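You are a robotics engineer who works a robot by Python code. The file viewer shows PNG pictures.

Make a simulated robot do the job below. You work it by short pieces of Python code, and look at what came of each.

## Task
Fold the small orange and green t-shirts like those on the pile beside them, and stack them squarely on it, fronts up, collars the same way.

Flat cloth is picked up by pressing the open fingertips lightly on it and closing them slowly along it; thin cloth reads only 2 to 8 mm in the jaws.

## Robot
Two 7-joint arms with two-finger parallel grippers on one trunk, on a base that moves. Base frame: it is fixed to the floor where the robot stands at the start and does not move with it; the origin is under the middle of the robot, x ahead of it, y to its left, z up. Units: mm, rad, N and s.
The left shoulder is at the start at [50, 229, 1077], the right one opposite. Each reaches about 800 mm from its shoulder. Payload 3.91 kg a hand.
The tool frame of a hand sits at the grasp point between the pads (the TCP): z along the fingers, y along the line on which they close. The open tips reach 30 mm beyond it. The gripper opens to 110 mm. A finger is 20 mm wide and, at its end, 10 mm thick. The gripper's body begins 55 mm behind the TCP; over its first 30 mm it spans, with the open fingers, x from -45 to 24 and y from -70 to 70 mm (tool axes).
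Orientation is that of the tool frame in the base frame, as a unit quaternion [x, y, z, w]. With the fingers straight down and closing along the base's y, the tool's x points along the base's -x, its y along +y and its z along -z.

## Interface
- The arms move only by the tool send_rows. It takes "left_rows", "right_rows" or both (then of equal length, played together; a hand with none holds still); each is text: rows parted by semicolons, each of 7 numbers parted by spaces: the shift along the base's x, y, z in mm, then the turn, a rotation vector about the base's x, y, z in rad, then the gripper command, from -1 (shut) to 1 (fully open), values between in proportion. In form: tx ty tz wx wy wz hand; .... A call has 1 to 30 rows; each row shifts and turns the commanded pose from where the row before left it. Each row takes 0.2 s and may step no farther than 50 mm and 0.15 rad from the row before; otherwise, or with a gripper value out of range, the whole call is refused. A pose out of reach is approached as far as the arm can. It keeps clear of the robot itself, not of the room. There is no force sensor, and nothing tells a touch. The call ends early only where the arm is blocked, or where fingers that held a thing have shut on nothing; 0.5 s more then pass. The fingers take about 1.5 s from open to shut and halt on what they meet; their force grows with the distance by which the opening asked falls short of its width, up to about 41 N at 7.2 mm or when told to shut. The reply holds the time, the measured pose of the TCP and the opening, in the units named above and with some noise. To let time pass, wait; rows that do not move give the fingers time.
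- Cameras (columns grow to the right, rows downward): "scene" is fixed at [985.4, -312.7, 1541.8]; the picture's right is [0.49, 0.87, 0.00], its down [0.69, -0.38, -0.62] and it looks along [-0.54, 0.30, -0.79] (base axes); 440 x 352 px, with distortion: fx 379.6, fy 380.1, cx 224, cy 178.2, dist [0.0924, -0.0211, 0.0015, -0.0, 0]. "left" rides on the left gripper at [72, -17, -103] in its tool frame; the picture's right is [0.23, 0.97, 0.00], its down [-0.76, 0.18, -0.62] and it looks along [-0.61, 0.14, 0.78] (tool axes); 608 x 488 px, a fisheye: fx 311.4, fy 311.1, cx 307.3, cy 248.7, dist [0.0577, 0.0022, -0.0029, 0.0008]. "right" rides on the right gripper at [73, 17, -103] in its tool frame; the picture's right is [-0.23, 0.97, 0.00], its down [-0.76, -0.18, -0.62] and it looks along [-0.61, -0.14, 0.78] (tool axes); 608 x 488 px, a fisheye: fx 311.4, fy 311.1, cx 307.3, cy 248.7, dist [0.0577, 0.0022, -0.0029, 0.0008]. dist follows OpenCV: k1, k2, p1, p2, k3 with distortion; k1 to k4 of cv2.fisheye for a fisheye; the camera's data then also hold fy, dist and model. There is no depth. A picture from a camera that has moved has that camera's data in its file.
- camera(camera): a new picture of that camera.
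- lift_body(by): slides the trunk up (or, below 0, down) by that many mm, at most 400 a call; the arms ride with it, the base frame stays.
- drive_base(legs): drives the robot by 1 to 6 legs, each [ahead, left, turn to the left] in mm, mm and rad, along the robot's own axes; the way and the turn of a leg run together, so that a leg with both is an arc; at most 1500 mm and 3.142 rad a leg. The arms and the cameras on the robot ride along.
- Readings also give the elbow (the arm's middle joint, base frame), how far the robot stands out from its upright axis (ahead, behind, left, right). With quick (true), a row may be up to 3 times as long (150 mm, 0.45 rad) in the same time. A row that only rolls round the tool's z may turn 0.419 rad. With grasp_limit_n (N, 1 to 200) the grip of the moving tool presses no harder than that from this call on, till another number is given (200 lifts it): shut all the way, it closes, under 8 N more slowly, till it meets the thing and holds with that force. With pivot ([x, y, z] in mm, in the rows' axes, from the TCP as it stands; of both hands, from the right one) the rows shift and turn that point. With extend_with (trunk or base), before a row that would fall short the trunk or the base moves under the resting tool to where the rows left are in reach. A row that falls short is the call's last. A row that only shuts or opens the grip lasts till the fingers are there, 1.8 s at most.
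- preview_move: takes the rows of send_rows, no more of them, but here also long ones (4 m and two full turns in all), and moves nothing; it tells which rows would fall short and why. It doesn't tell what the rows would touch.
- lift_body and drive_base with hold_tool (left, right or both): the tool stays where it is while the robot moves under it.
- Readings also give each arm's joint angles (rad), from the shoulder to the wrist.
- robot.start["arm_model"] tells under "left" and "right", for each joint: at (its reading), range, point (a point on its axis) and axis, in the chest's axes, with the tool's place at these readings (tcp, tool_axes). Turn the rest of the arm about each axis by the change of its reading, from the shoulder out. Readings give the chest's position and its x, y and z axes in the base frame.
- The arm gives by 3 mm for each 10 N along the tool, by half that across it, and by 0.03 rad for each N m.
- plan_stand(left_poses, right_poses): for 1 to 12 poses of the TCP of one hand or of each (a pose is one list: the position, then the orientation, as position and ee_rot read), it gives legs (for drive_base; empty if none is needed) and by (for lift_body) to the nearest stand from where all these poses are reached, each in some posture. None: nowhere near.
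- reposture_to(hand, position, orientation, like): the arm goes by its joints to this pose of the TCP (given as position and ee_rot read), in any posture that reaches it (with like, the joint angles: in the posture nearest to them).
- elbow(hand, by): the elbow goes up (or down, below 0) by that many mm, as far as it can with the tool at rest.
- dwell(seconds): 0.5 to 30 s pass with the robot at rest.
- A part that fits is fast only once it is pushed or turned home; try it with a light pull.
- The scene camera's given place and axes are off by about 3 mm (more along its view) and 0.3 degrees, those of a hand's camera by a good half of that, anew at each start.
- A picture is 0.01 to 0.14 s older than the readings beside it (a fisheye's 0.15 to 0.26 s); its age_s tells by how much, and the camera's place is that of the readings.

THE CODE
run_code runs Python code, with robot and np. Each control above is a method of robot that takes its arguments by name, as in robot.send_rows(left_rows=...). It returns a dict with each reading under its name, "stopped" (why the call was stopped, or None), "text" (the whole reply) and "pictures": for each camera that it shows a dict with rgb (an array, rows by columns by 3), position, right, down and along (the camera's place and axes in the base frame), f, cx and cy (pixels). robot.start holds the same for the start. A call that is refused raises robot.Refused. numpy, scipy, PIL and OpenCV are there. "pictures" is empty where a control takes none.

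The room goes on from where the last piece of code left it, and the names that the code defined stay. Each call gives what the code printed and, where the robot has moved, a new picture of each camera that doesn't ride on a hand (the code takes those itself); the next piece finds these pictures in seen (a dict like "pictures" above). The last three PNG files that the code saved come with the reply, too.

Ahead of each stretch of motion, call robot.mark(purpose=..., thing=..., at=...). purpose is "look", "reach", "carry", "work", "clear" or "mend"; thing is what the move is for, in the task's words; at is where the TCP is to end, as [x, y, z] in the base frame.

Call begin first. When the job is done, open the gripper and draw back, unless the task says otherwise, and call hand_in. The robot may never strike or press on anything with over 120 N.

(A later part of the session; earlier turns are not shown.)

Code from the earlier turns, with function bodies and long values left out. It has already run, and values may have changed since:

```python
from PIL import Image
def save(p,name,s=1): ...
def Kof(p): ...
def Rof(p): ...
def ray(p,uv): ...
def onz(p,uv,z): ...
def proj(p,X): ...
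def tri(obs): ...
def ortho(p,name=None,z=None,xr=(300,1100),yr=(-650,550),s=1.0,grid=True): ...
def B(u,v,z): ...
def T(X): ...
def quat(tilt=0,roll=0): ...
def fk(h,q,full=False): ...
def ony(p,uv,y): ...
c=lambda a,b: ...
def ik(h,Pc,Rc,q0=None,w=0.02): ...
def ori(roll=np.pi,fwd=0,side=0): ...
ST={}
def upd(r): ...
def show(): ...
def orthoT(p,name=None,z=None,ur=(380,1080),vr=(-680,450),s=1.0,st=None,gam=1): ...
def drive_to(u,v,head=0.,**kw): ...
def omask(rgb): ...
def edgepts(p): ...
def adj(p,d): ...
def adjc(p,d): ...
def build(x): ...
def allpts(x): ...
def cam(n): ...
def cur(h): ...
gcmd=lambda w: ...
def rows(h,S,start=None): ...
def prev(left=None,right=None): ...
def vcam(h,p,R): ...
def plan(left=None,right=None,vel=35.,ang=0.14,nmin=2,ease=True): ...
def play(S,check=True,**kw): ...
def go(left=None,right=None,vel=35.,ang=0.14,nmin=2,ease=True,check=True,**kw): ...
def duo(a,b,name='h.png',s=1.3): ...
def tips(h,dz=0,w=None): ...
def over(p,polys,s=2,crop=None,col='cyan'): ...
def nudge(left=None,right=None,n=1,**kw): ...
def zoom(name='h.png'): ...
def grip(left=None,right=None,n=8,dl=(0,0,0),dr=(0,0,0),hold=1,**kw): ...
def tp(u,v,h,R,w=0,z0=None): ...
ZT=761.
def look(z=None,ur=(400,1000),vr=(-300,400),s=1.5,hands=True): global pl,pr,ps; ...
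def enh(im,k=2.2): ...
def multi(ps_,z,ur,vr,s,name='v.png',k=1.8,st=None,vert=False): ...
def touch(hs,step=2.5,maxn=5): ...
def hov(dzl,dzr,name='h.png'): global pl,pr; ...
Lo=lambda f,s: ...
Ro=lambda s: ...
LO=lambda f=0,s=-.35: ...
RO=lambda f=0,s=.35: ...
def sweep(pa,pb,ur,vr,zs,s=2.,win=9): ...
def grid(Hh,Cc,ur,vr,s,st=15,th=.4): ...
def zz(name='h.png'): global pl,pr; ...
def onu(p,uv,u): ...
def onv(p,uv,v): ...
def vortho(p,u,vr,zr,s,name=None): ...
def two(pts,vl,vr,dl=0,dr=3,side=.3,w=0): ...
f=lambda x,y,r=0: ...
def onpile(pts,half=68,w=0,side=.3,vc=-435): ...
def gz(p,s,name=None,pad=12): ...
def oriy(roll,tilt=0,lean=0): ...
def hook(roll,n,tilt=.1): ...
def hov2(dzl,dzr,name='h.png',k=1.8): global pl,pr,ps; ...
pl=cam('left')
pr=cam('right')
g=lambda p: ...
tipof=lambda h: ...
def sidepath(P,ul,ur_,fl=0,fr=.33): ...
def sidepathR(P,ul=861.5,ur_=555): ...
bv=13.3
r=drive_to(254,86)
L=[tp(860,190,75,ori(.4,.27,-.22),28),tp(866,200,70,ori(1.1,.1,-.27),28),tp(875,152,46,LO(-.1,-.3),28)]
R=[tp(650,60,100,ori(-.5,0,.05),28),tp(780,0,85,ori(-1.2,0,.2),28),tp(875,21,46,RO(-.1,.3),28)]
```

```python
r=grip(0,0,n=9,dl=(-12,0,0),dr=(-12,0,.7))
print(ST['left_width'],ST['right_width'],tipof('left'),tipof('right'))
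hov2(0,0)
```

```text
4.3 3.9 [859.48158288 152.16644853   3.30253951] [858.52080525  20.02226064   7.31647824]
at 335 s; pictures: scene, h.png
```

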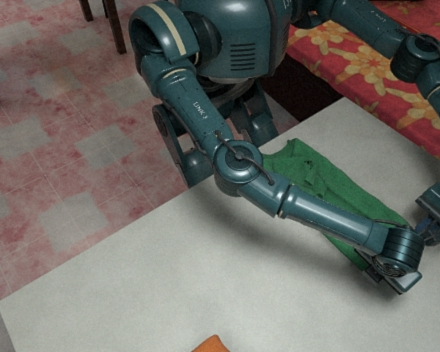

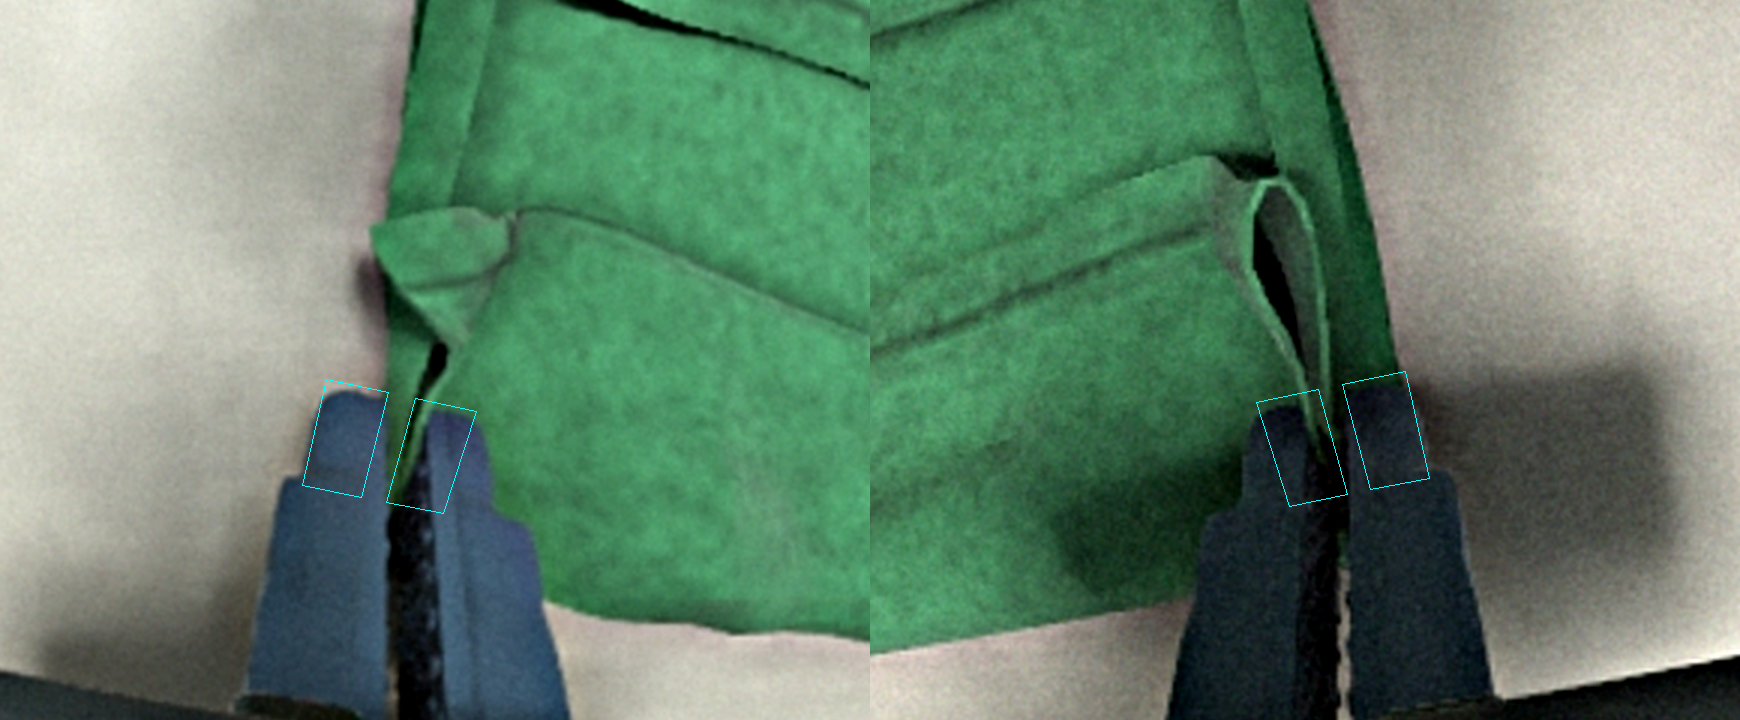

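```python
vl,vr=152,20
robot.mark(purpose='work',thing='green t-shirt hem',at=list(B(520,152,835)))
L,R=two([(855,22,-.12),(842,60,-.14),(800,120,-.12),(745,156,-.03),(715,165,.02)],vl,vr,0,2,.3)
go(L,R,vel=24)
print(ST['left_width'],ST['right_width'])
if min(ST['left_width'],ST['right_width'])>1.5:
    r=drive_to(183,87);print(r['stopped'],T(np.r_[ST['robot x, y, heading'][:2],0]),ST['robot x, y, heading'],tipof('left'),tipof('right'))
    L,R=two([(600,147,.12),(562,114,.2),(536,78,.28)],vl,vr,0,2,.3)
    L2,R2=two([(515,45,.33),(503,25,.36),(485,25,.33)],vl,vr,0,2,.3)
    print(prev(L+L2,R+R2))
    go(L,R,vel=22)
print(ST['left_width'],ST['right_width'],tipof('left'),tipof('right'))
look(ur=(400,1060),vr=(-300,400),s=1.3)
```

```text
4.2 3.7
None [188.85943089  85.7832464    0.        ] [174.4, 112.3, 0.144] [646.22789403 149.76368157 163.21101727] [645.54993566  18.49034787 165.41218145]
right hand would fall short: row 6 (row 6: joint 4 at its end (1 is at the shoulder); short by 4.0 mm and 0.0 rad; the last pose is in reach with the trunk moved by 50.0 mm; with extend_with the robot looks for a place from which the rows are in reach)
4.1 3.6 [536.18706304 152.58953606  78.75281357] [535.50201502  19.90960901  80.47994528]
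at 342 s; pictures: scene, os.png, h.png
```

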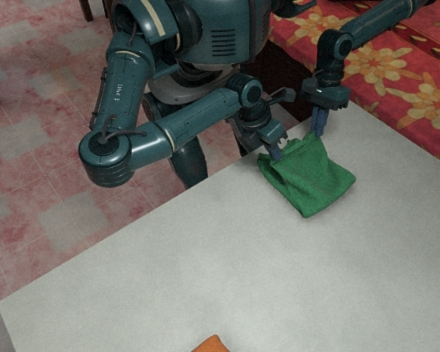

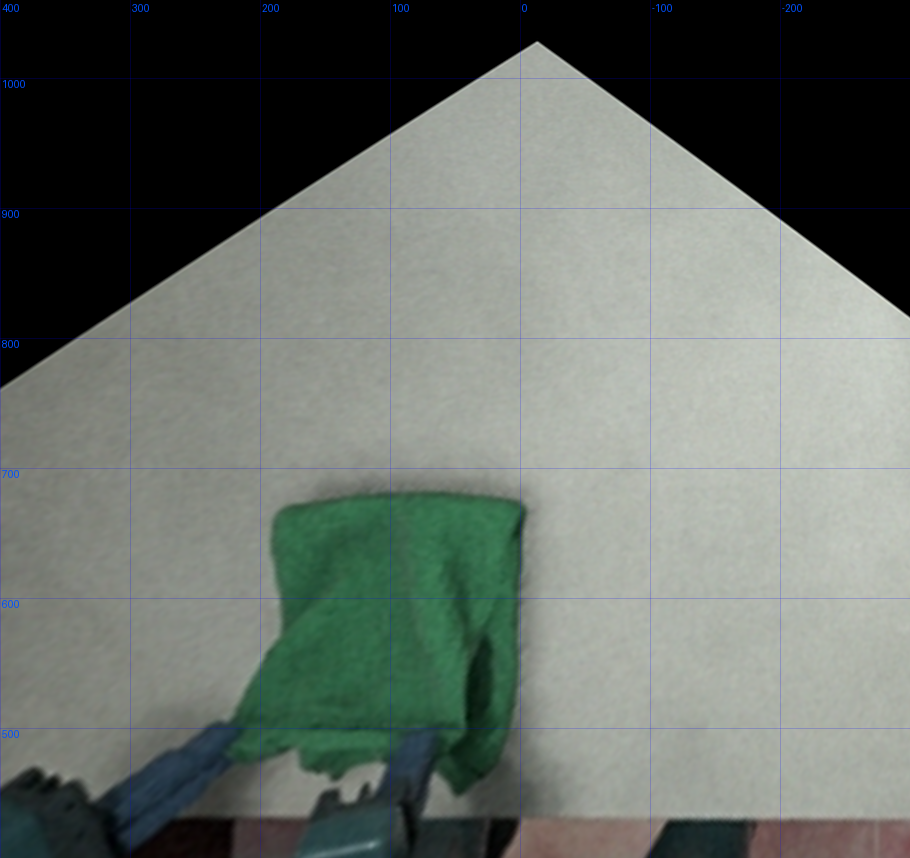

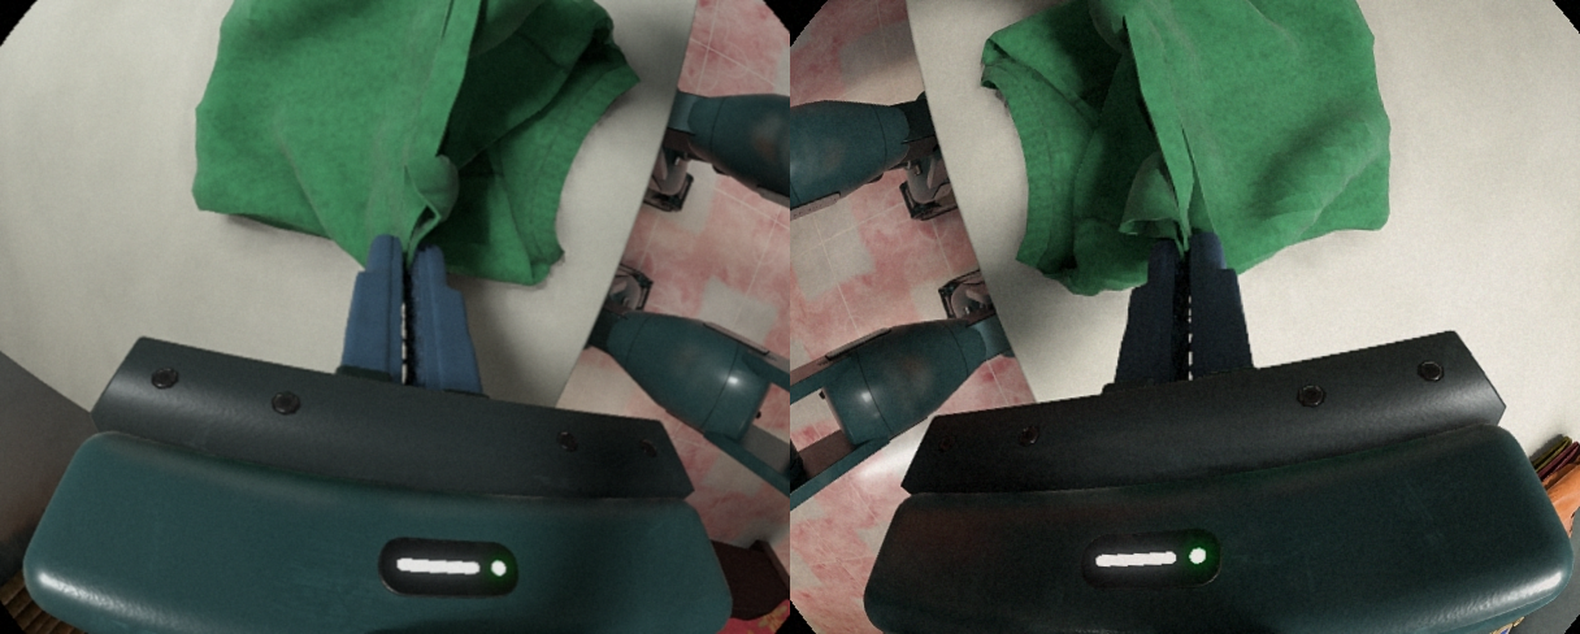

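```python
L2,R2=two([(518,48,.32),(506,26,.33)],151,21,0,2,.3)
robot.mark(purpose='work',thing='green t-shirt hem',at=list(B(*L2[-1][0])))
go(L2,R2,vel=14)
print(ST['left_width'],ST['right_width'],tipof('left'),tipof('right'))
look(ur=(400,760),vr=(-100,300),s=2.5,z=ZT+12)
multi([pl,pr],ZT+14,(430,730),(-50,230),2.8,'v.png',1.8)
```

```text
4.1 3.6 [505.37498196 150.38766062  26.04909068] [506.32600523  21.45941859  27.73544601]
at 344 s; pictures: scene, os.png, h.png, v.png
```

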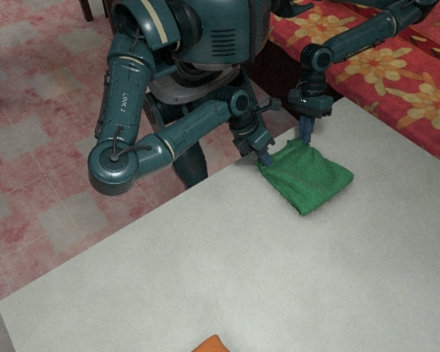

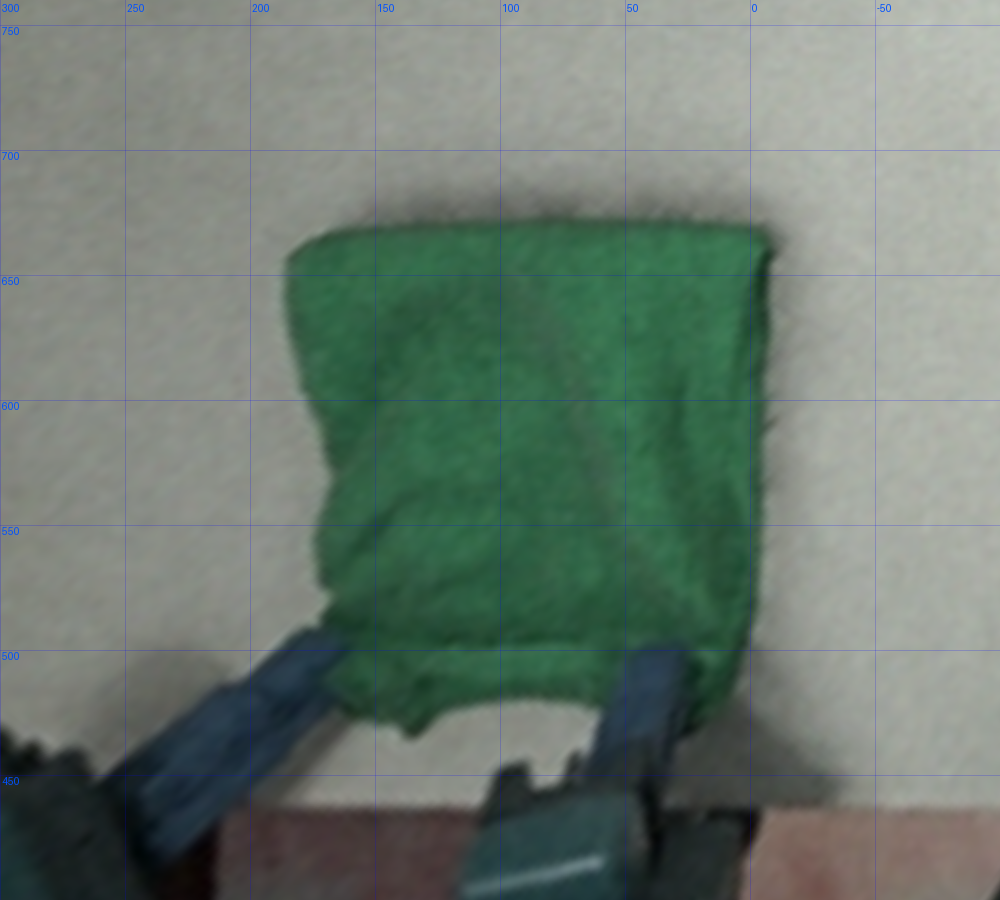

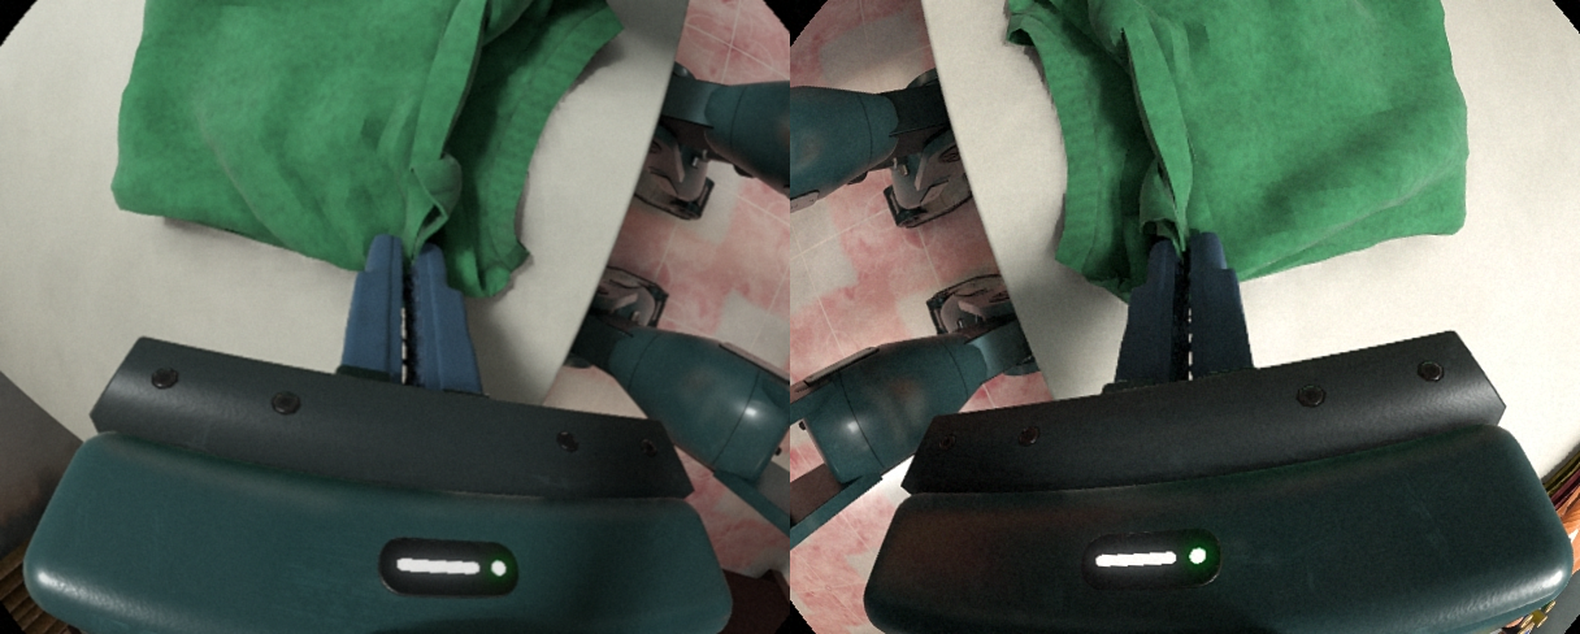

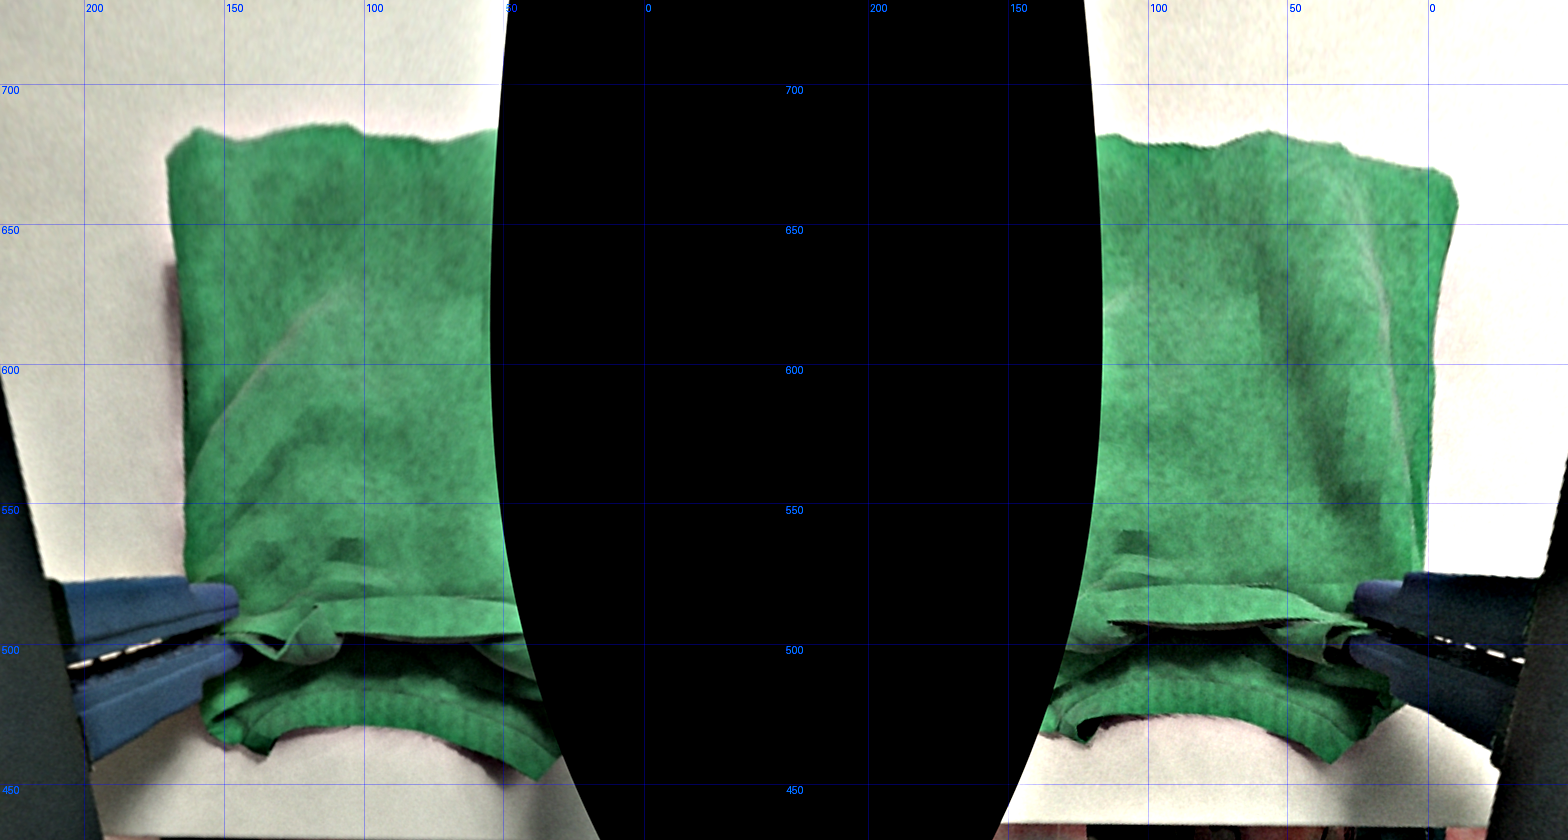

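```python
robot.mark(purpose='clear',thing='green t-shirt hem',at=list(B(490,151,860)))
L=[];R=[]
for u,h,fw,w in [(504,25,.33,14),(498,24,.31,22),(480,24,.24,22),(478,45,.18,26),(520,85,.1,34)]:
    l,r=two([(u,h,fw)],151,21,0,2,.3,w);L+=l;R+=r
go(L,R,vel=[1.3,3,9,15,25])
robot.mark(purpose='reach',thing='folded green t-shirt crease',at=list(B(674,151,800)))
L,R=two([(600,90,-.1),(667,62,-.25)],152,17,0,2,.3,50)
go(L,R,vel=30)
print(tipof('left'),tipof('right'))
look(ur=(400,760),vr=(-100,300),s=2.5,z=ZT+12)
hov2(-52,-52,'g.png')
multi([pl,pr],ZT+14,(430,730),(-50,230),2.8,'v.png',1.8)
```

```text
[667.0603784  151.9446186   62.04613816] [667.02582141  16.82080756  63.38046522]
at 348 s; pictures: scene, h.png, g.png, v.png
```

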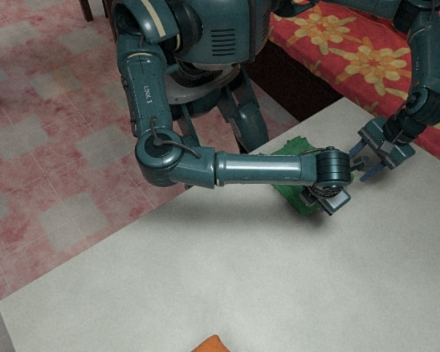

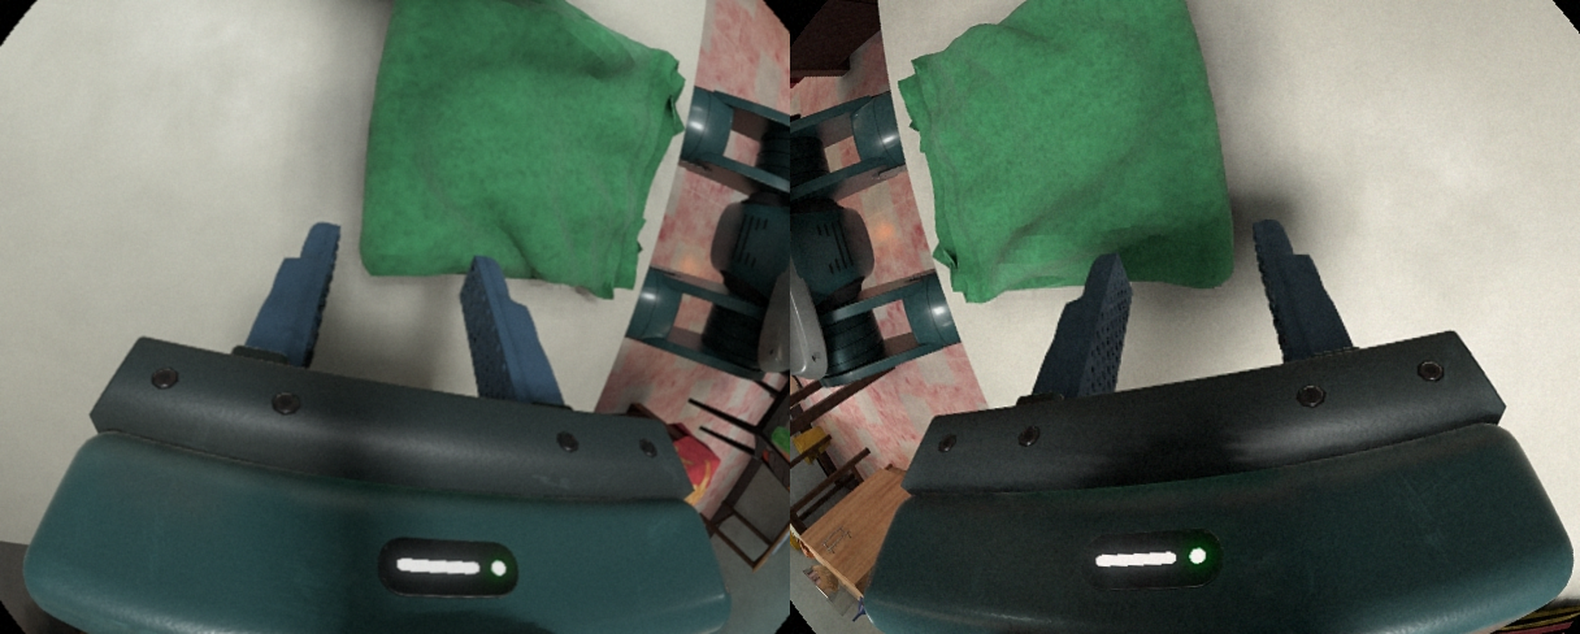

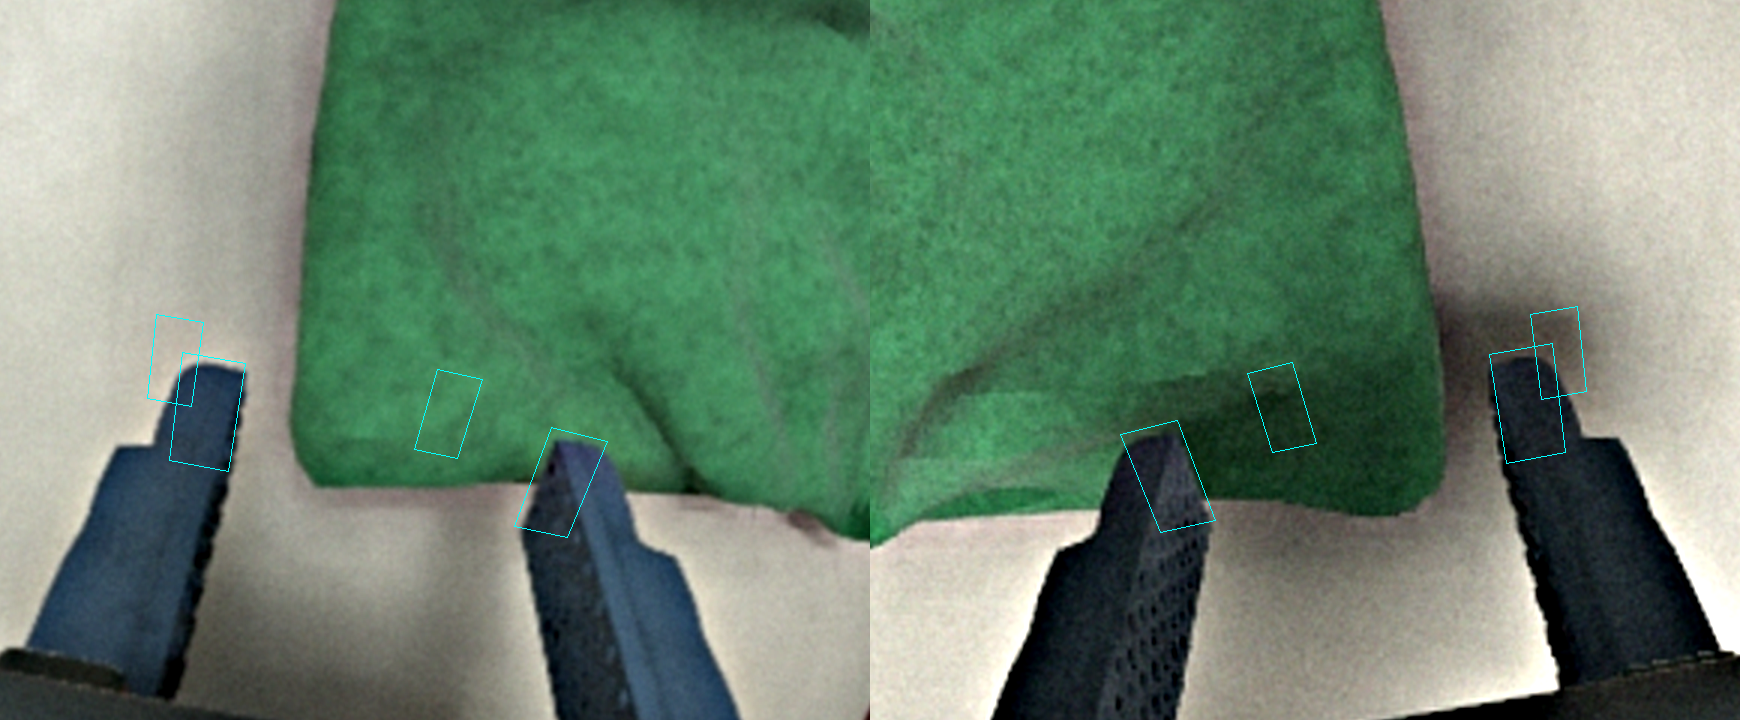

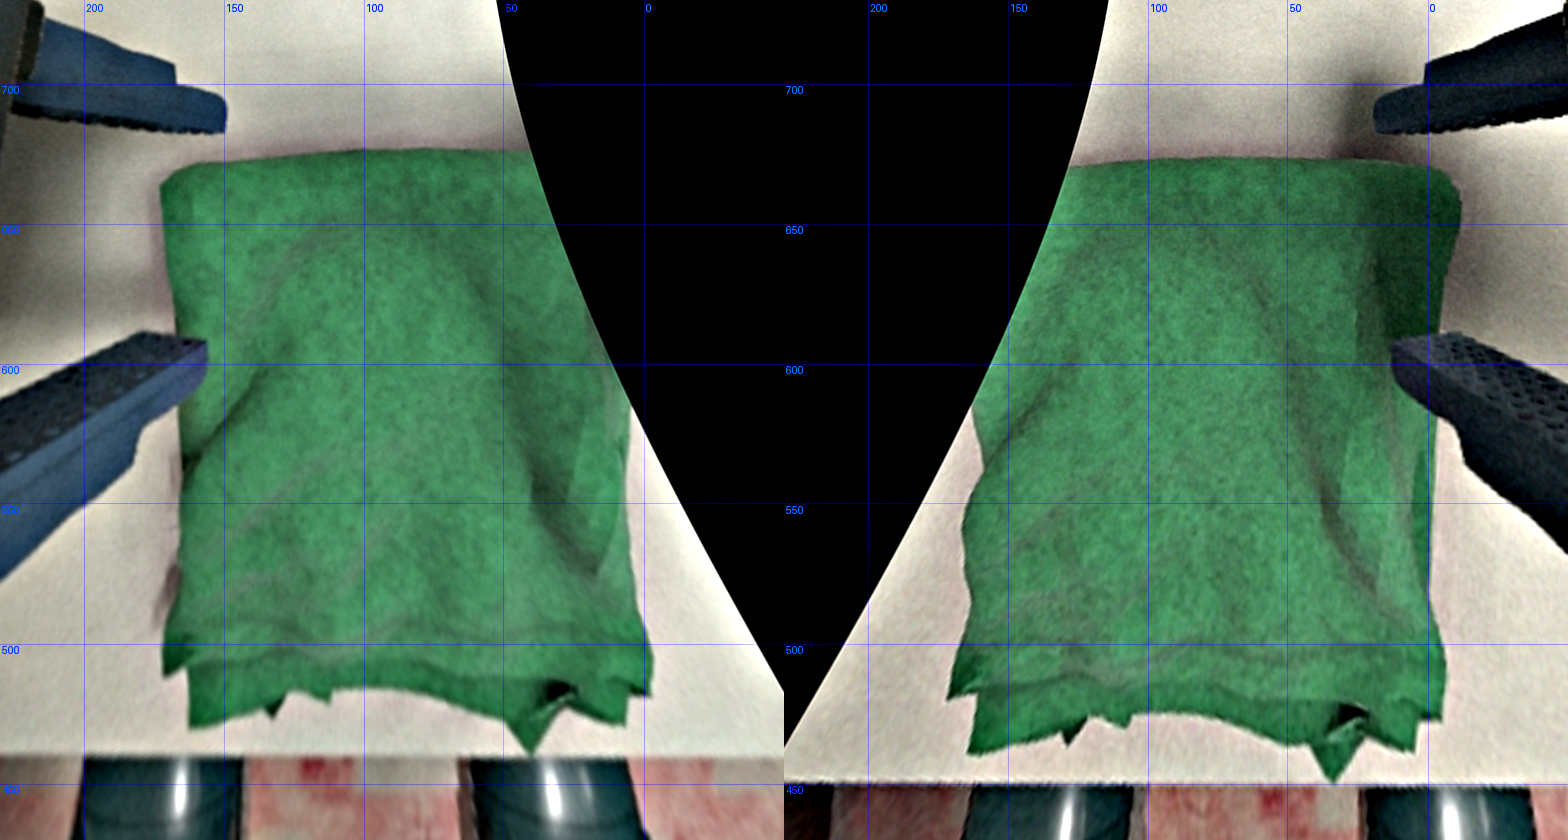

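```python
go([tp(663,149,19,LO(-.25,-.3),50)],[tp(663,14,19,RO(-.25,.3),50)],vel=14)
print(tipof('left'),tipof('right'))
lag=touch(['left','right'],2.5)
print(tipof('left'),tipof('right'),lag)
hov2(0,0)
```

```text
[663.19536196 148.96860509  18.86808767] [662.61265605  14.08404574  19.05756921]
{'left': (805.5, 0.4), 'right': (805.5, 0.2)}
{'left': (803.2, 0.6), 'right': (803.0, 0.2)}
{'left': (800.1, 0), 'right': (800.4, 0.1)}
{'left': (798.3, 0.7), 'right': (799.0, 1.2)}
{'left': (797.0, 1.9), 'right': (799.0, 1.2)}
[662.69597951 148.70031774   8.2716126 ] [662.76172132  14.12726135  10.23522247] {'left': 1.8999999999999773, 'right': 1.2000000000000455}
at 353 s; pictures: scene, h.png
```

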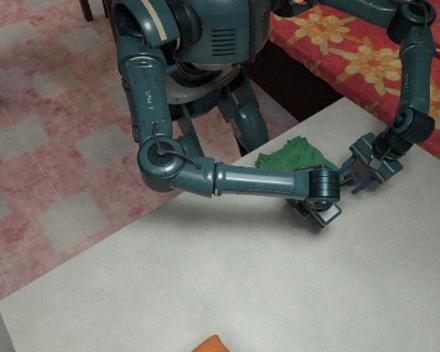

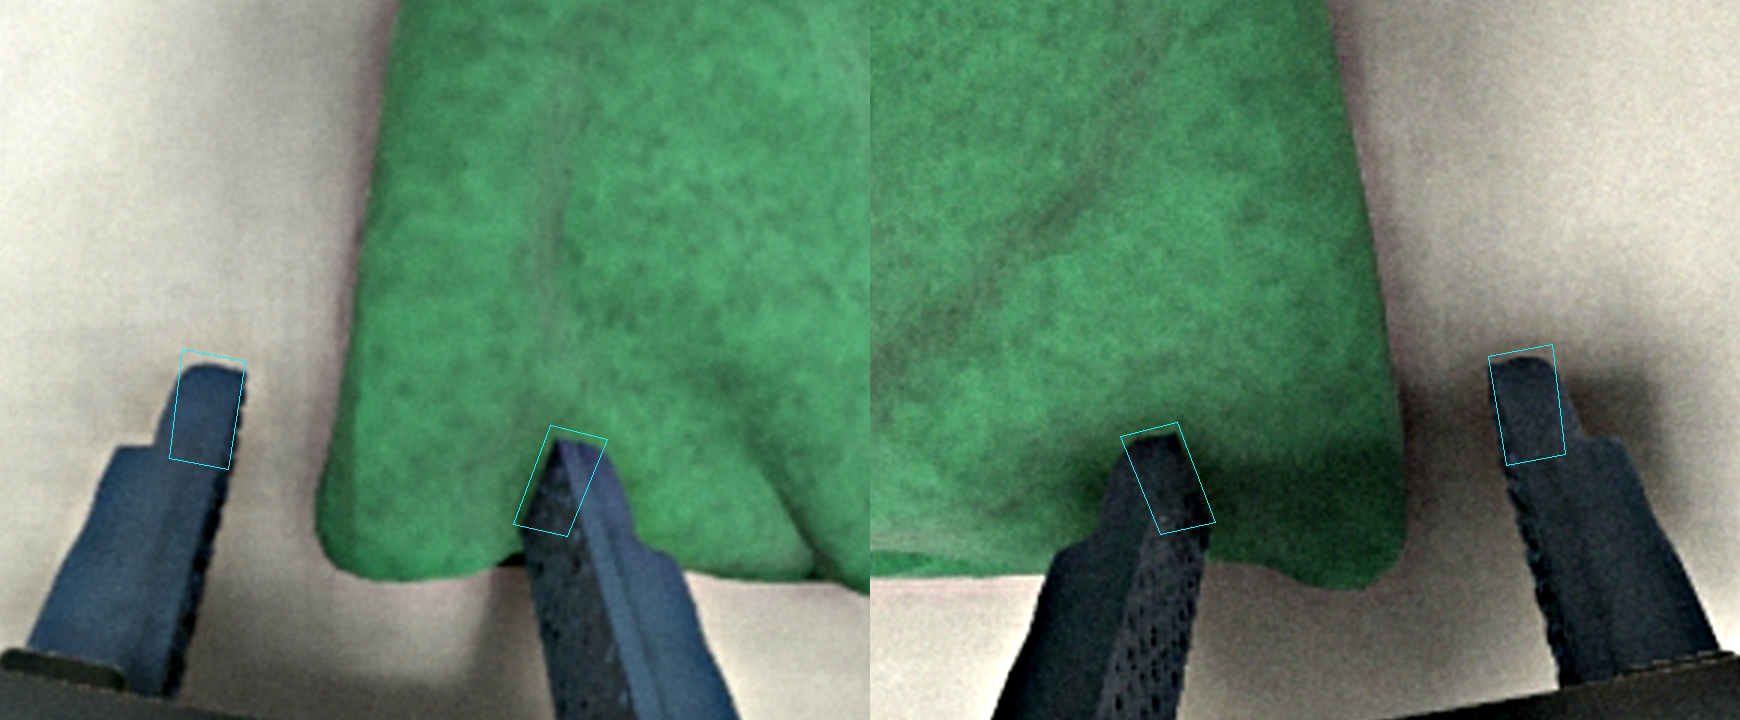

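```python
r=grip(0,0,n=9,dl=(-19,0,3),dr=(-19,0,2.5))
print(ST['left_width'],ST['right_width'],tipof('left'),tipof('right'))
hov2(0,0,'g.png');duo(pl,pr)
```

```text
7.9 7.6 [645.06837323 149.982515    11.53152522] [644.4142246   14.24808891  12.71082573]
at 356 s; pictures: scene, g.png, h.png
```

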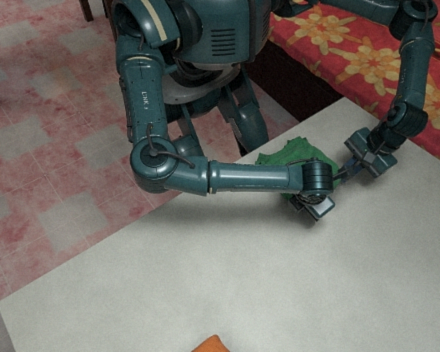

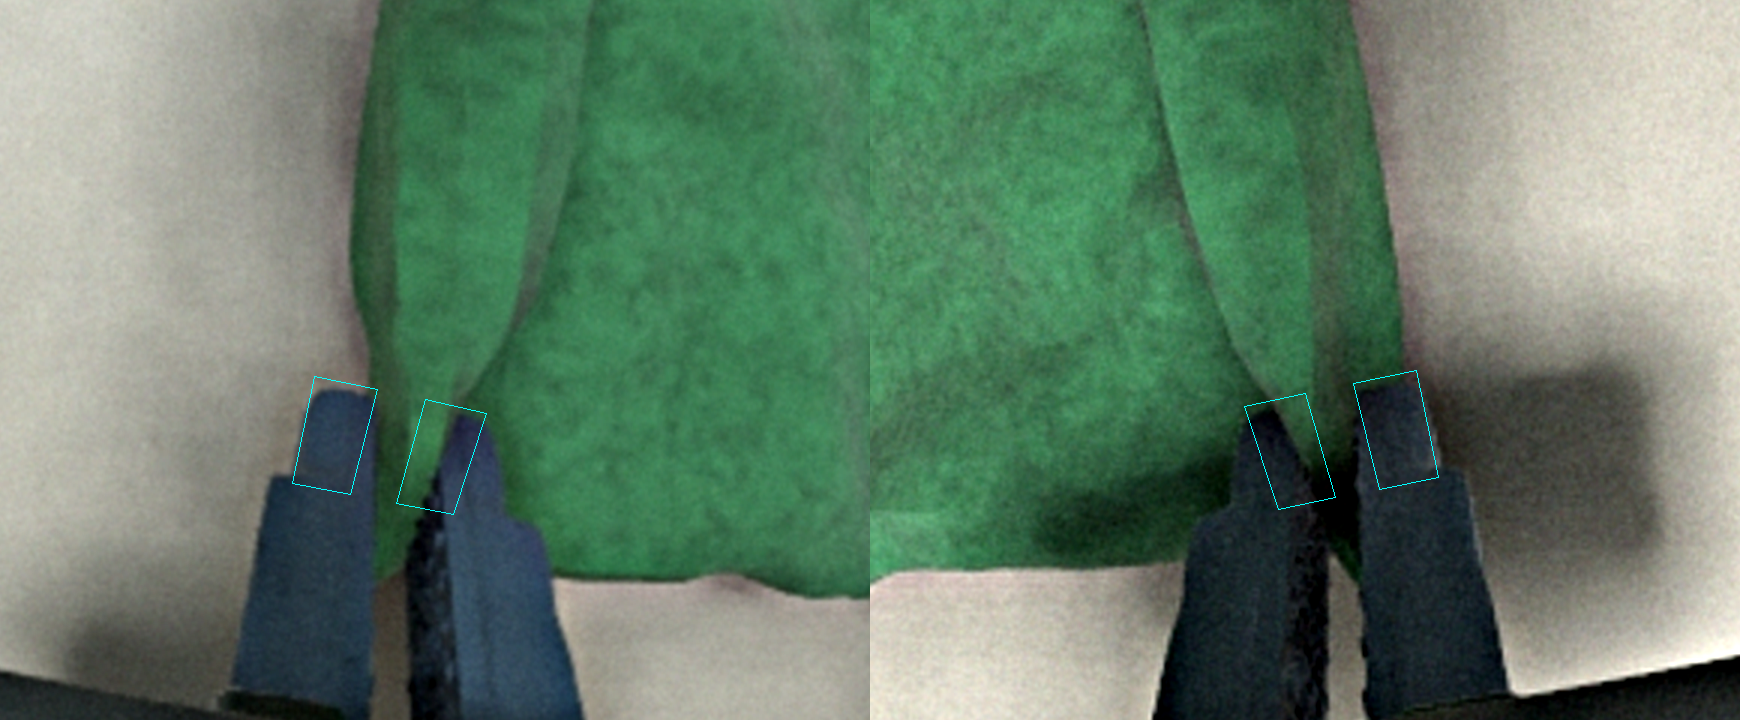

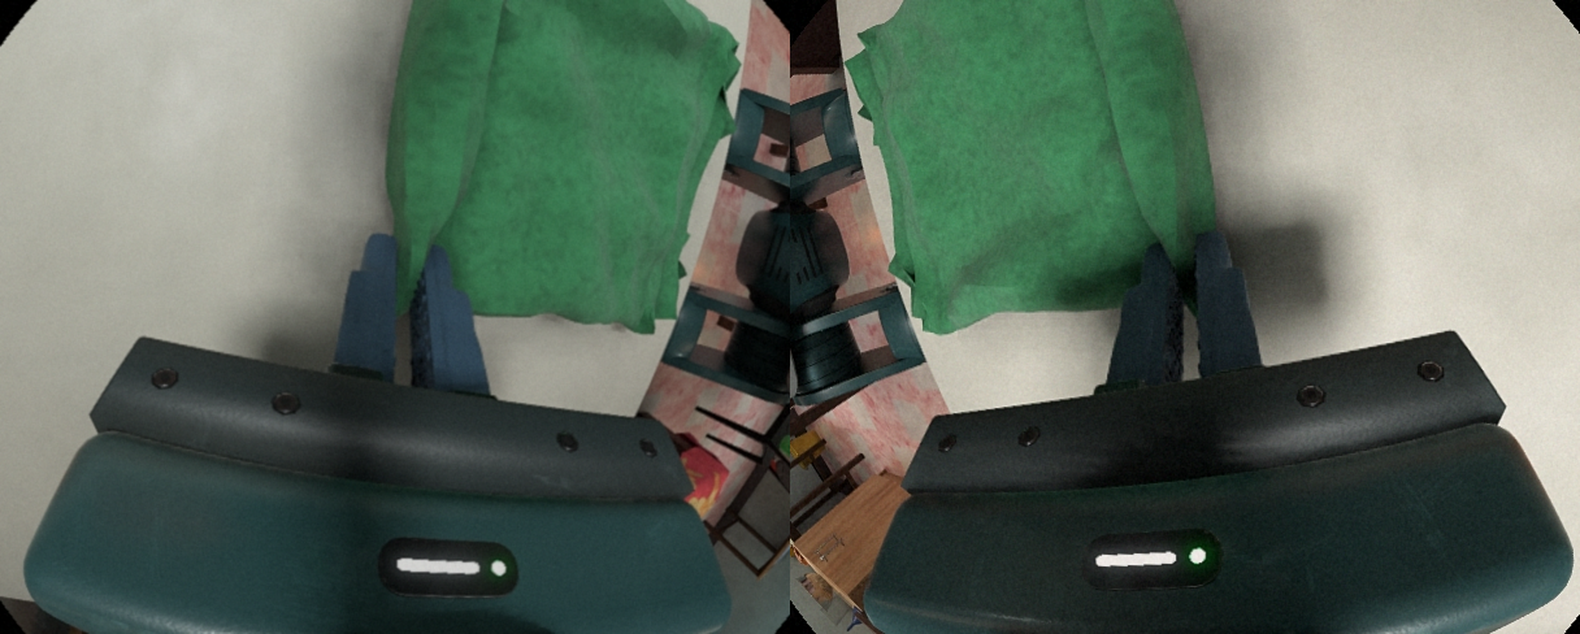

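```python
L,R=two([(642,40,-.25),(628,110,-.15),(622,190,0),(640,260,.15),(690,320,.35)],150,14,0,1,.3)
robot.mark(purpose='carry',thing='folded green t-shirt',at=list(B(*L[-1][0])))
go(L,R,vel=[16,22,24,26,26])
print(ST['left_width'],ST['right_width'],tipof('left'),tipof('right'))
pl=cam('left');pr=cam('right');duo(pl,pr);ps=cam('scene')
Image.fromarray(enh(np.array(Image.fromarray(ps['rgb']).crop((260,40,440,260)).resize((900,1100),Image.LANCZOS)),1.5)).save('s.png')
```

```text
7.4 7.0 [688.84734256 148.7713079  317.64313459] [689.73322246  13.63812142 320.38903709]
at 361 s; pictures: scene, h.png, s.png
```

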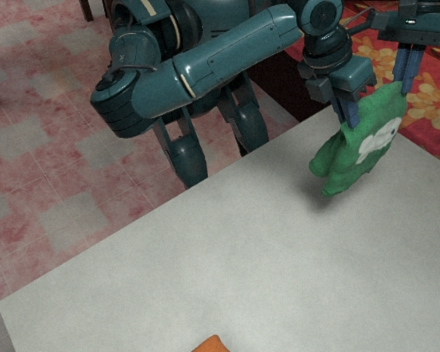

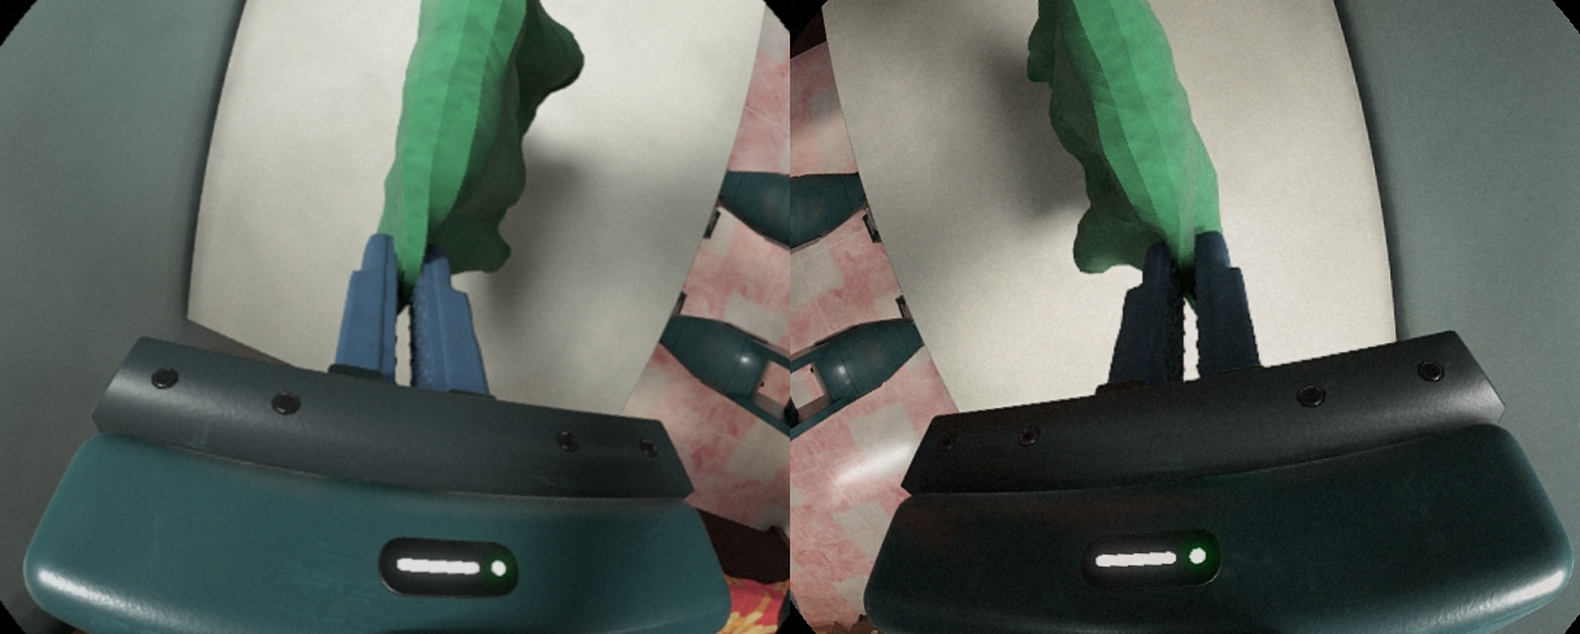

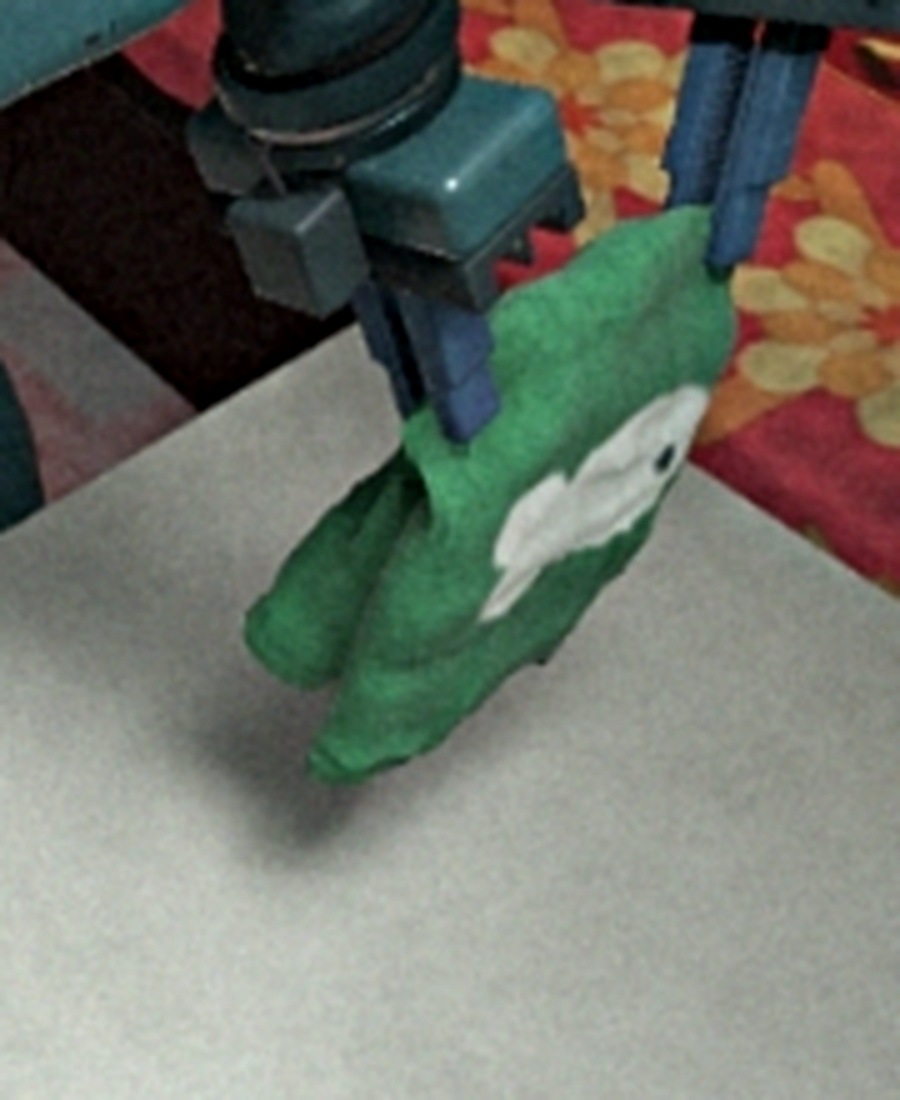

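```python
X,e=tri([(ps,np.array([309.5,166.])),(pr,f(1076,257,1)),(pl,f(583,62))]);print('R hem corner',T(X)-[0,0,ZT],e)
X,e=tri([(pl,f(510,252)),(pr,f(1029,65,1))]);print('L hem corner',T(X)-[0,0,ZT],e)
for nm,q in [('Rshoulder',(322.5,193)),('neck pt',(368,172.5))]:
    for uu in (690,700,710): print(nm,uu,onu(ps,[np.array(q,float)],uu)-[0,0,ZT])
g=lambda p:(255*(p['rgb']/255.)**.7).astype(np.uint8)
Image.fromarray(np.hstack([g(pl)[:260,250:510],g(pr)[:260,110:370]])).resize((1560,780),Image.LANCZOS).save('h.png')
```

```text
R hem corner [639.63239875   4.7828188  163.8824112 ] [array([-0.3, -0.9]), array([-0.5,  4.4]), array([-4.7,  2.6])]
L hem corner [648.31809711 147.66577897 179.74162363] [array([-2.4, -1.1]), array([-2.7,  0.6])]
Rshoulder 690 [[690.           5.10049885 118.35584384]]
Rshoulder 700 [[700.         -13.59400094 145.394391  ]]
Rshoulder 710 [[710.         -32.28850073 172.43293815]]
neck pt 690 [[690.         182.07771109  53.66339002]]
neck pt 700 [[700.         156.1957591   83.32924672]]
neck pt 710 [[710.         130.3138071  112.99510343]]
at 361 s; pictures: h.png
```

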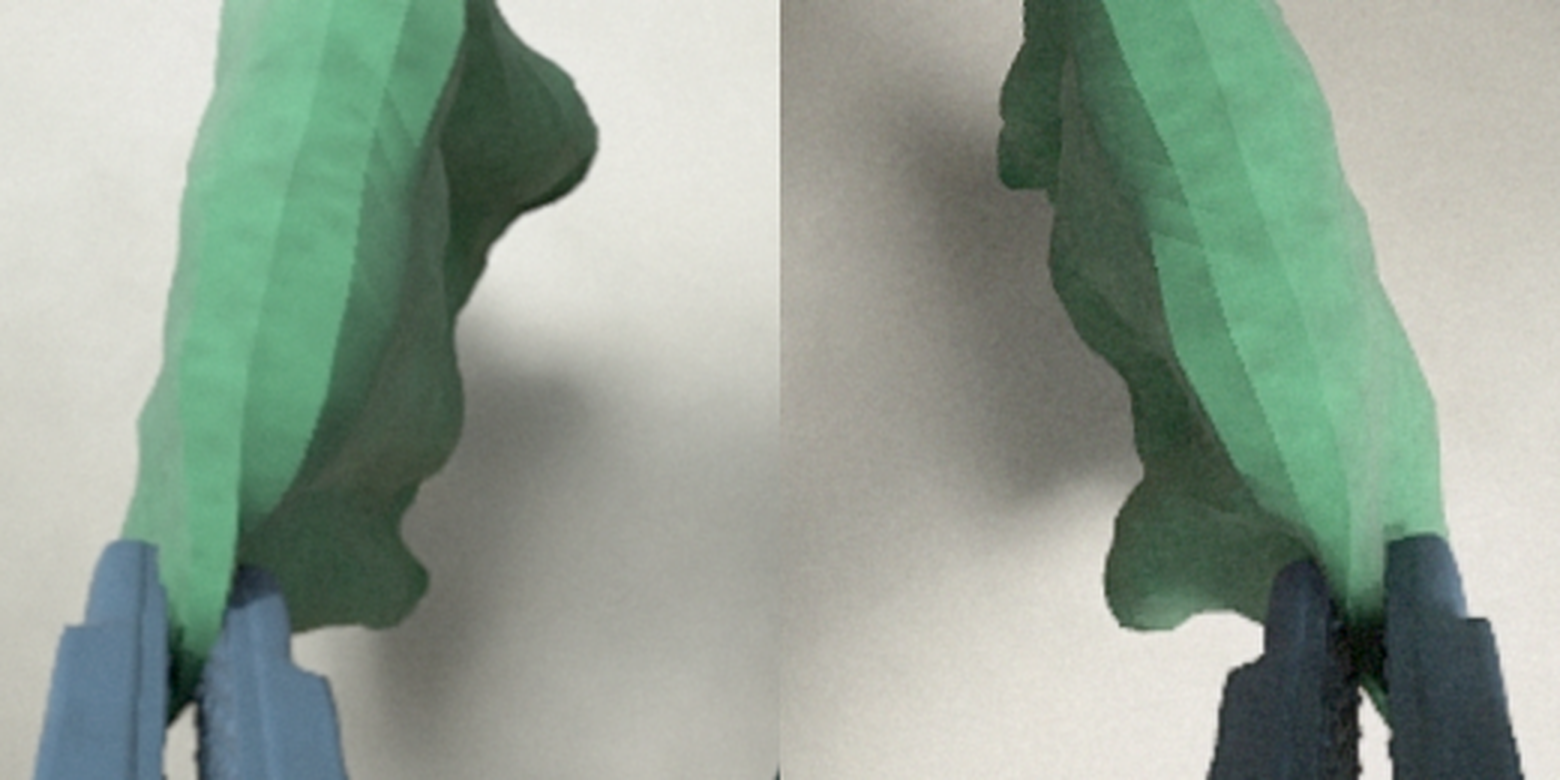

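```python
pts=[(800,285,.52),(858,230,.58),(860,188,.58),(835,150,.56),(760,120,.52),(680,72,.5),(625,38,.5),(600,24,.5)]
L,R=two(pts,150,14,0,1,.3)
robot.mark(purpose='work',thing='folded green t-shirt',at=list(B(*L[-1][0])))
go(L,R,vel=[30,26,22,22,24,24,22,18])
print(ST['left_width'],ST['right_width'],tipof('left'),tipof('right'))
look(ur=(520,880),vr=(-100,300),s=2.5,z=ZT+14)
multi([pl,pr],ZT+16,(540,840),(-50,230),2.8,'v.png',1.8)
```

```text
7.4 7.0 [599.35432841 150.52767919  23.47282021] [600.17962499  13.5530327   24.99331471]
at 368 s; pictures: scene, os.png, h.png, v.png
```

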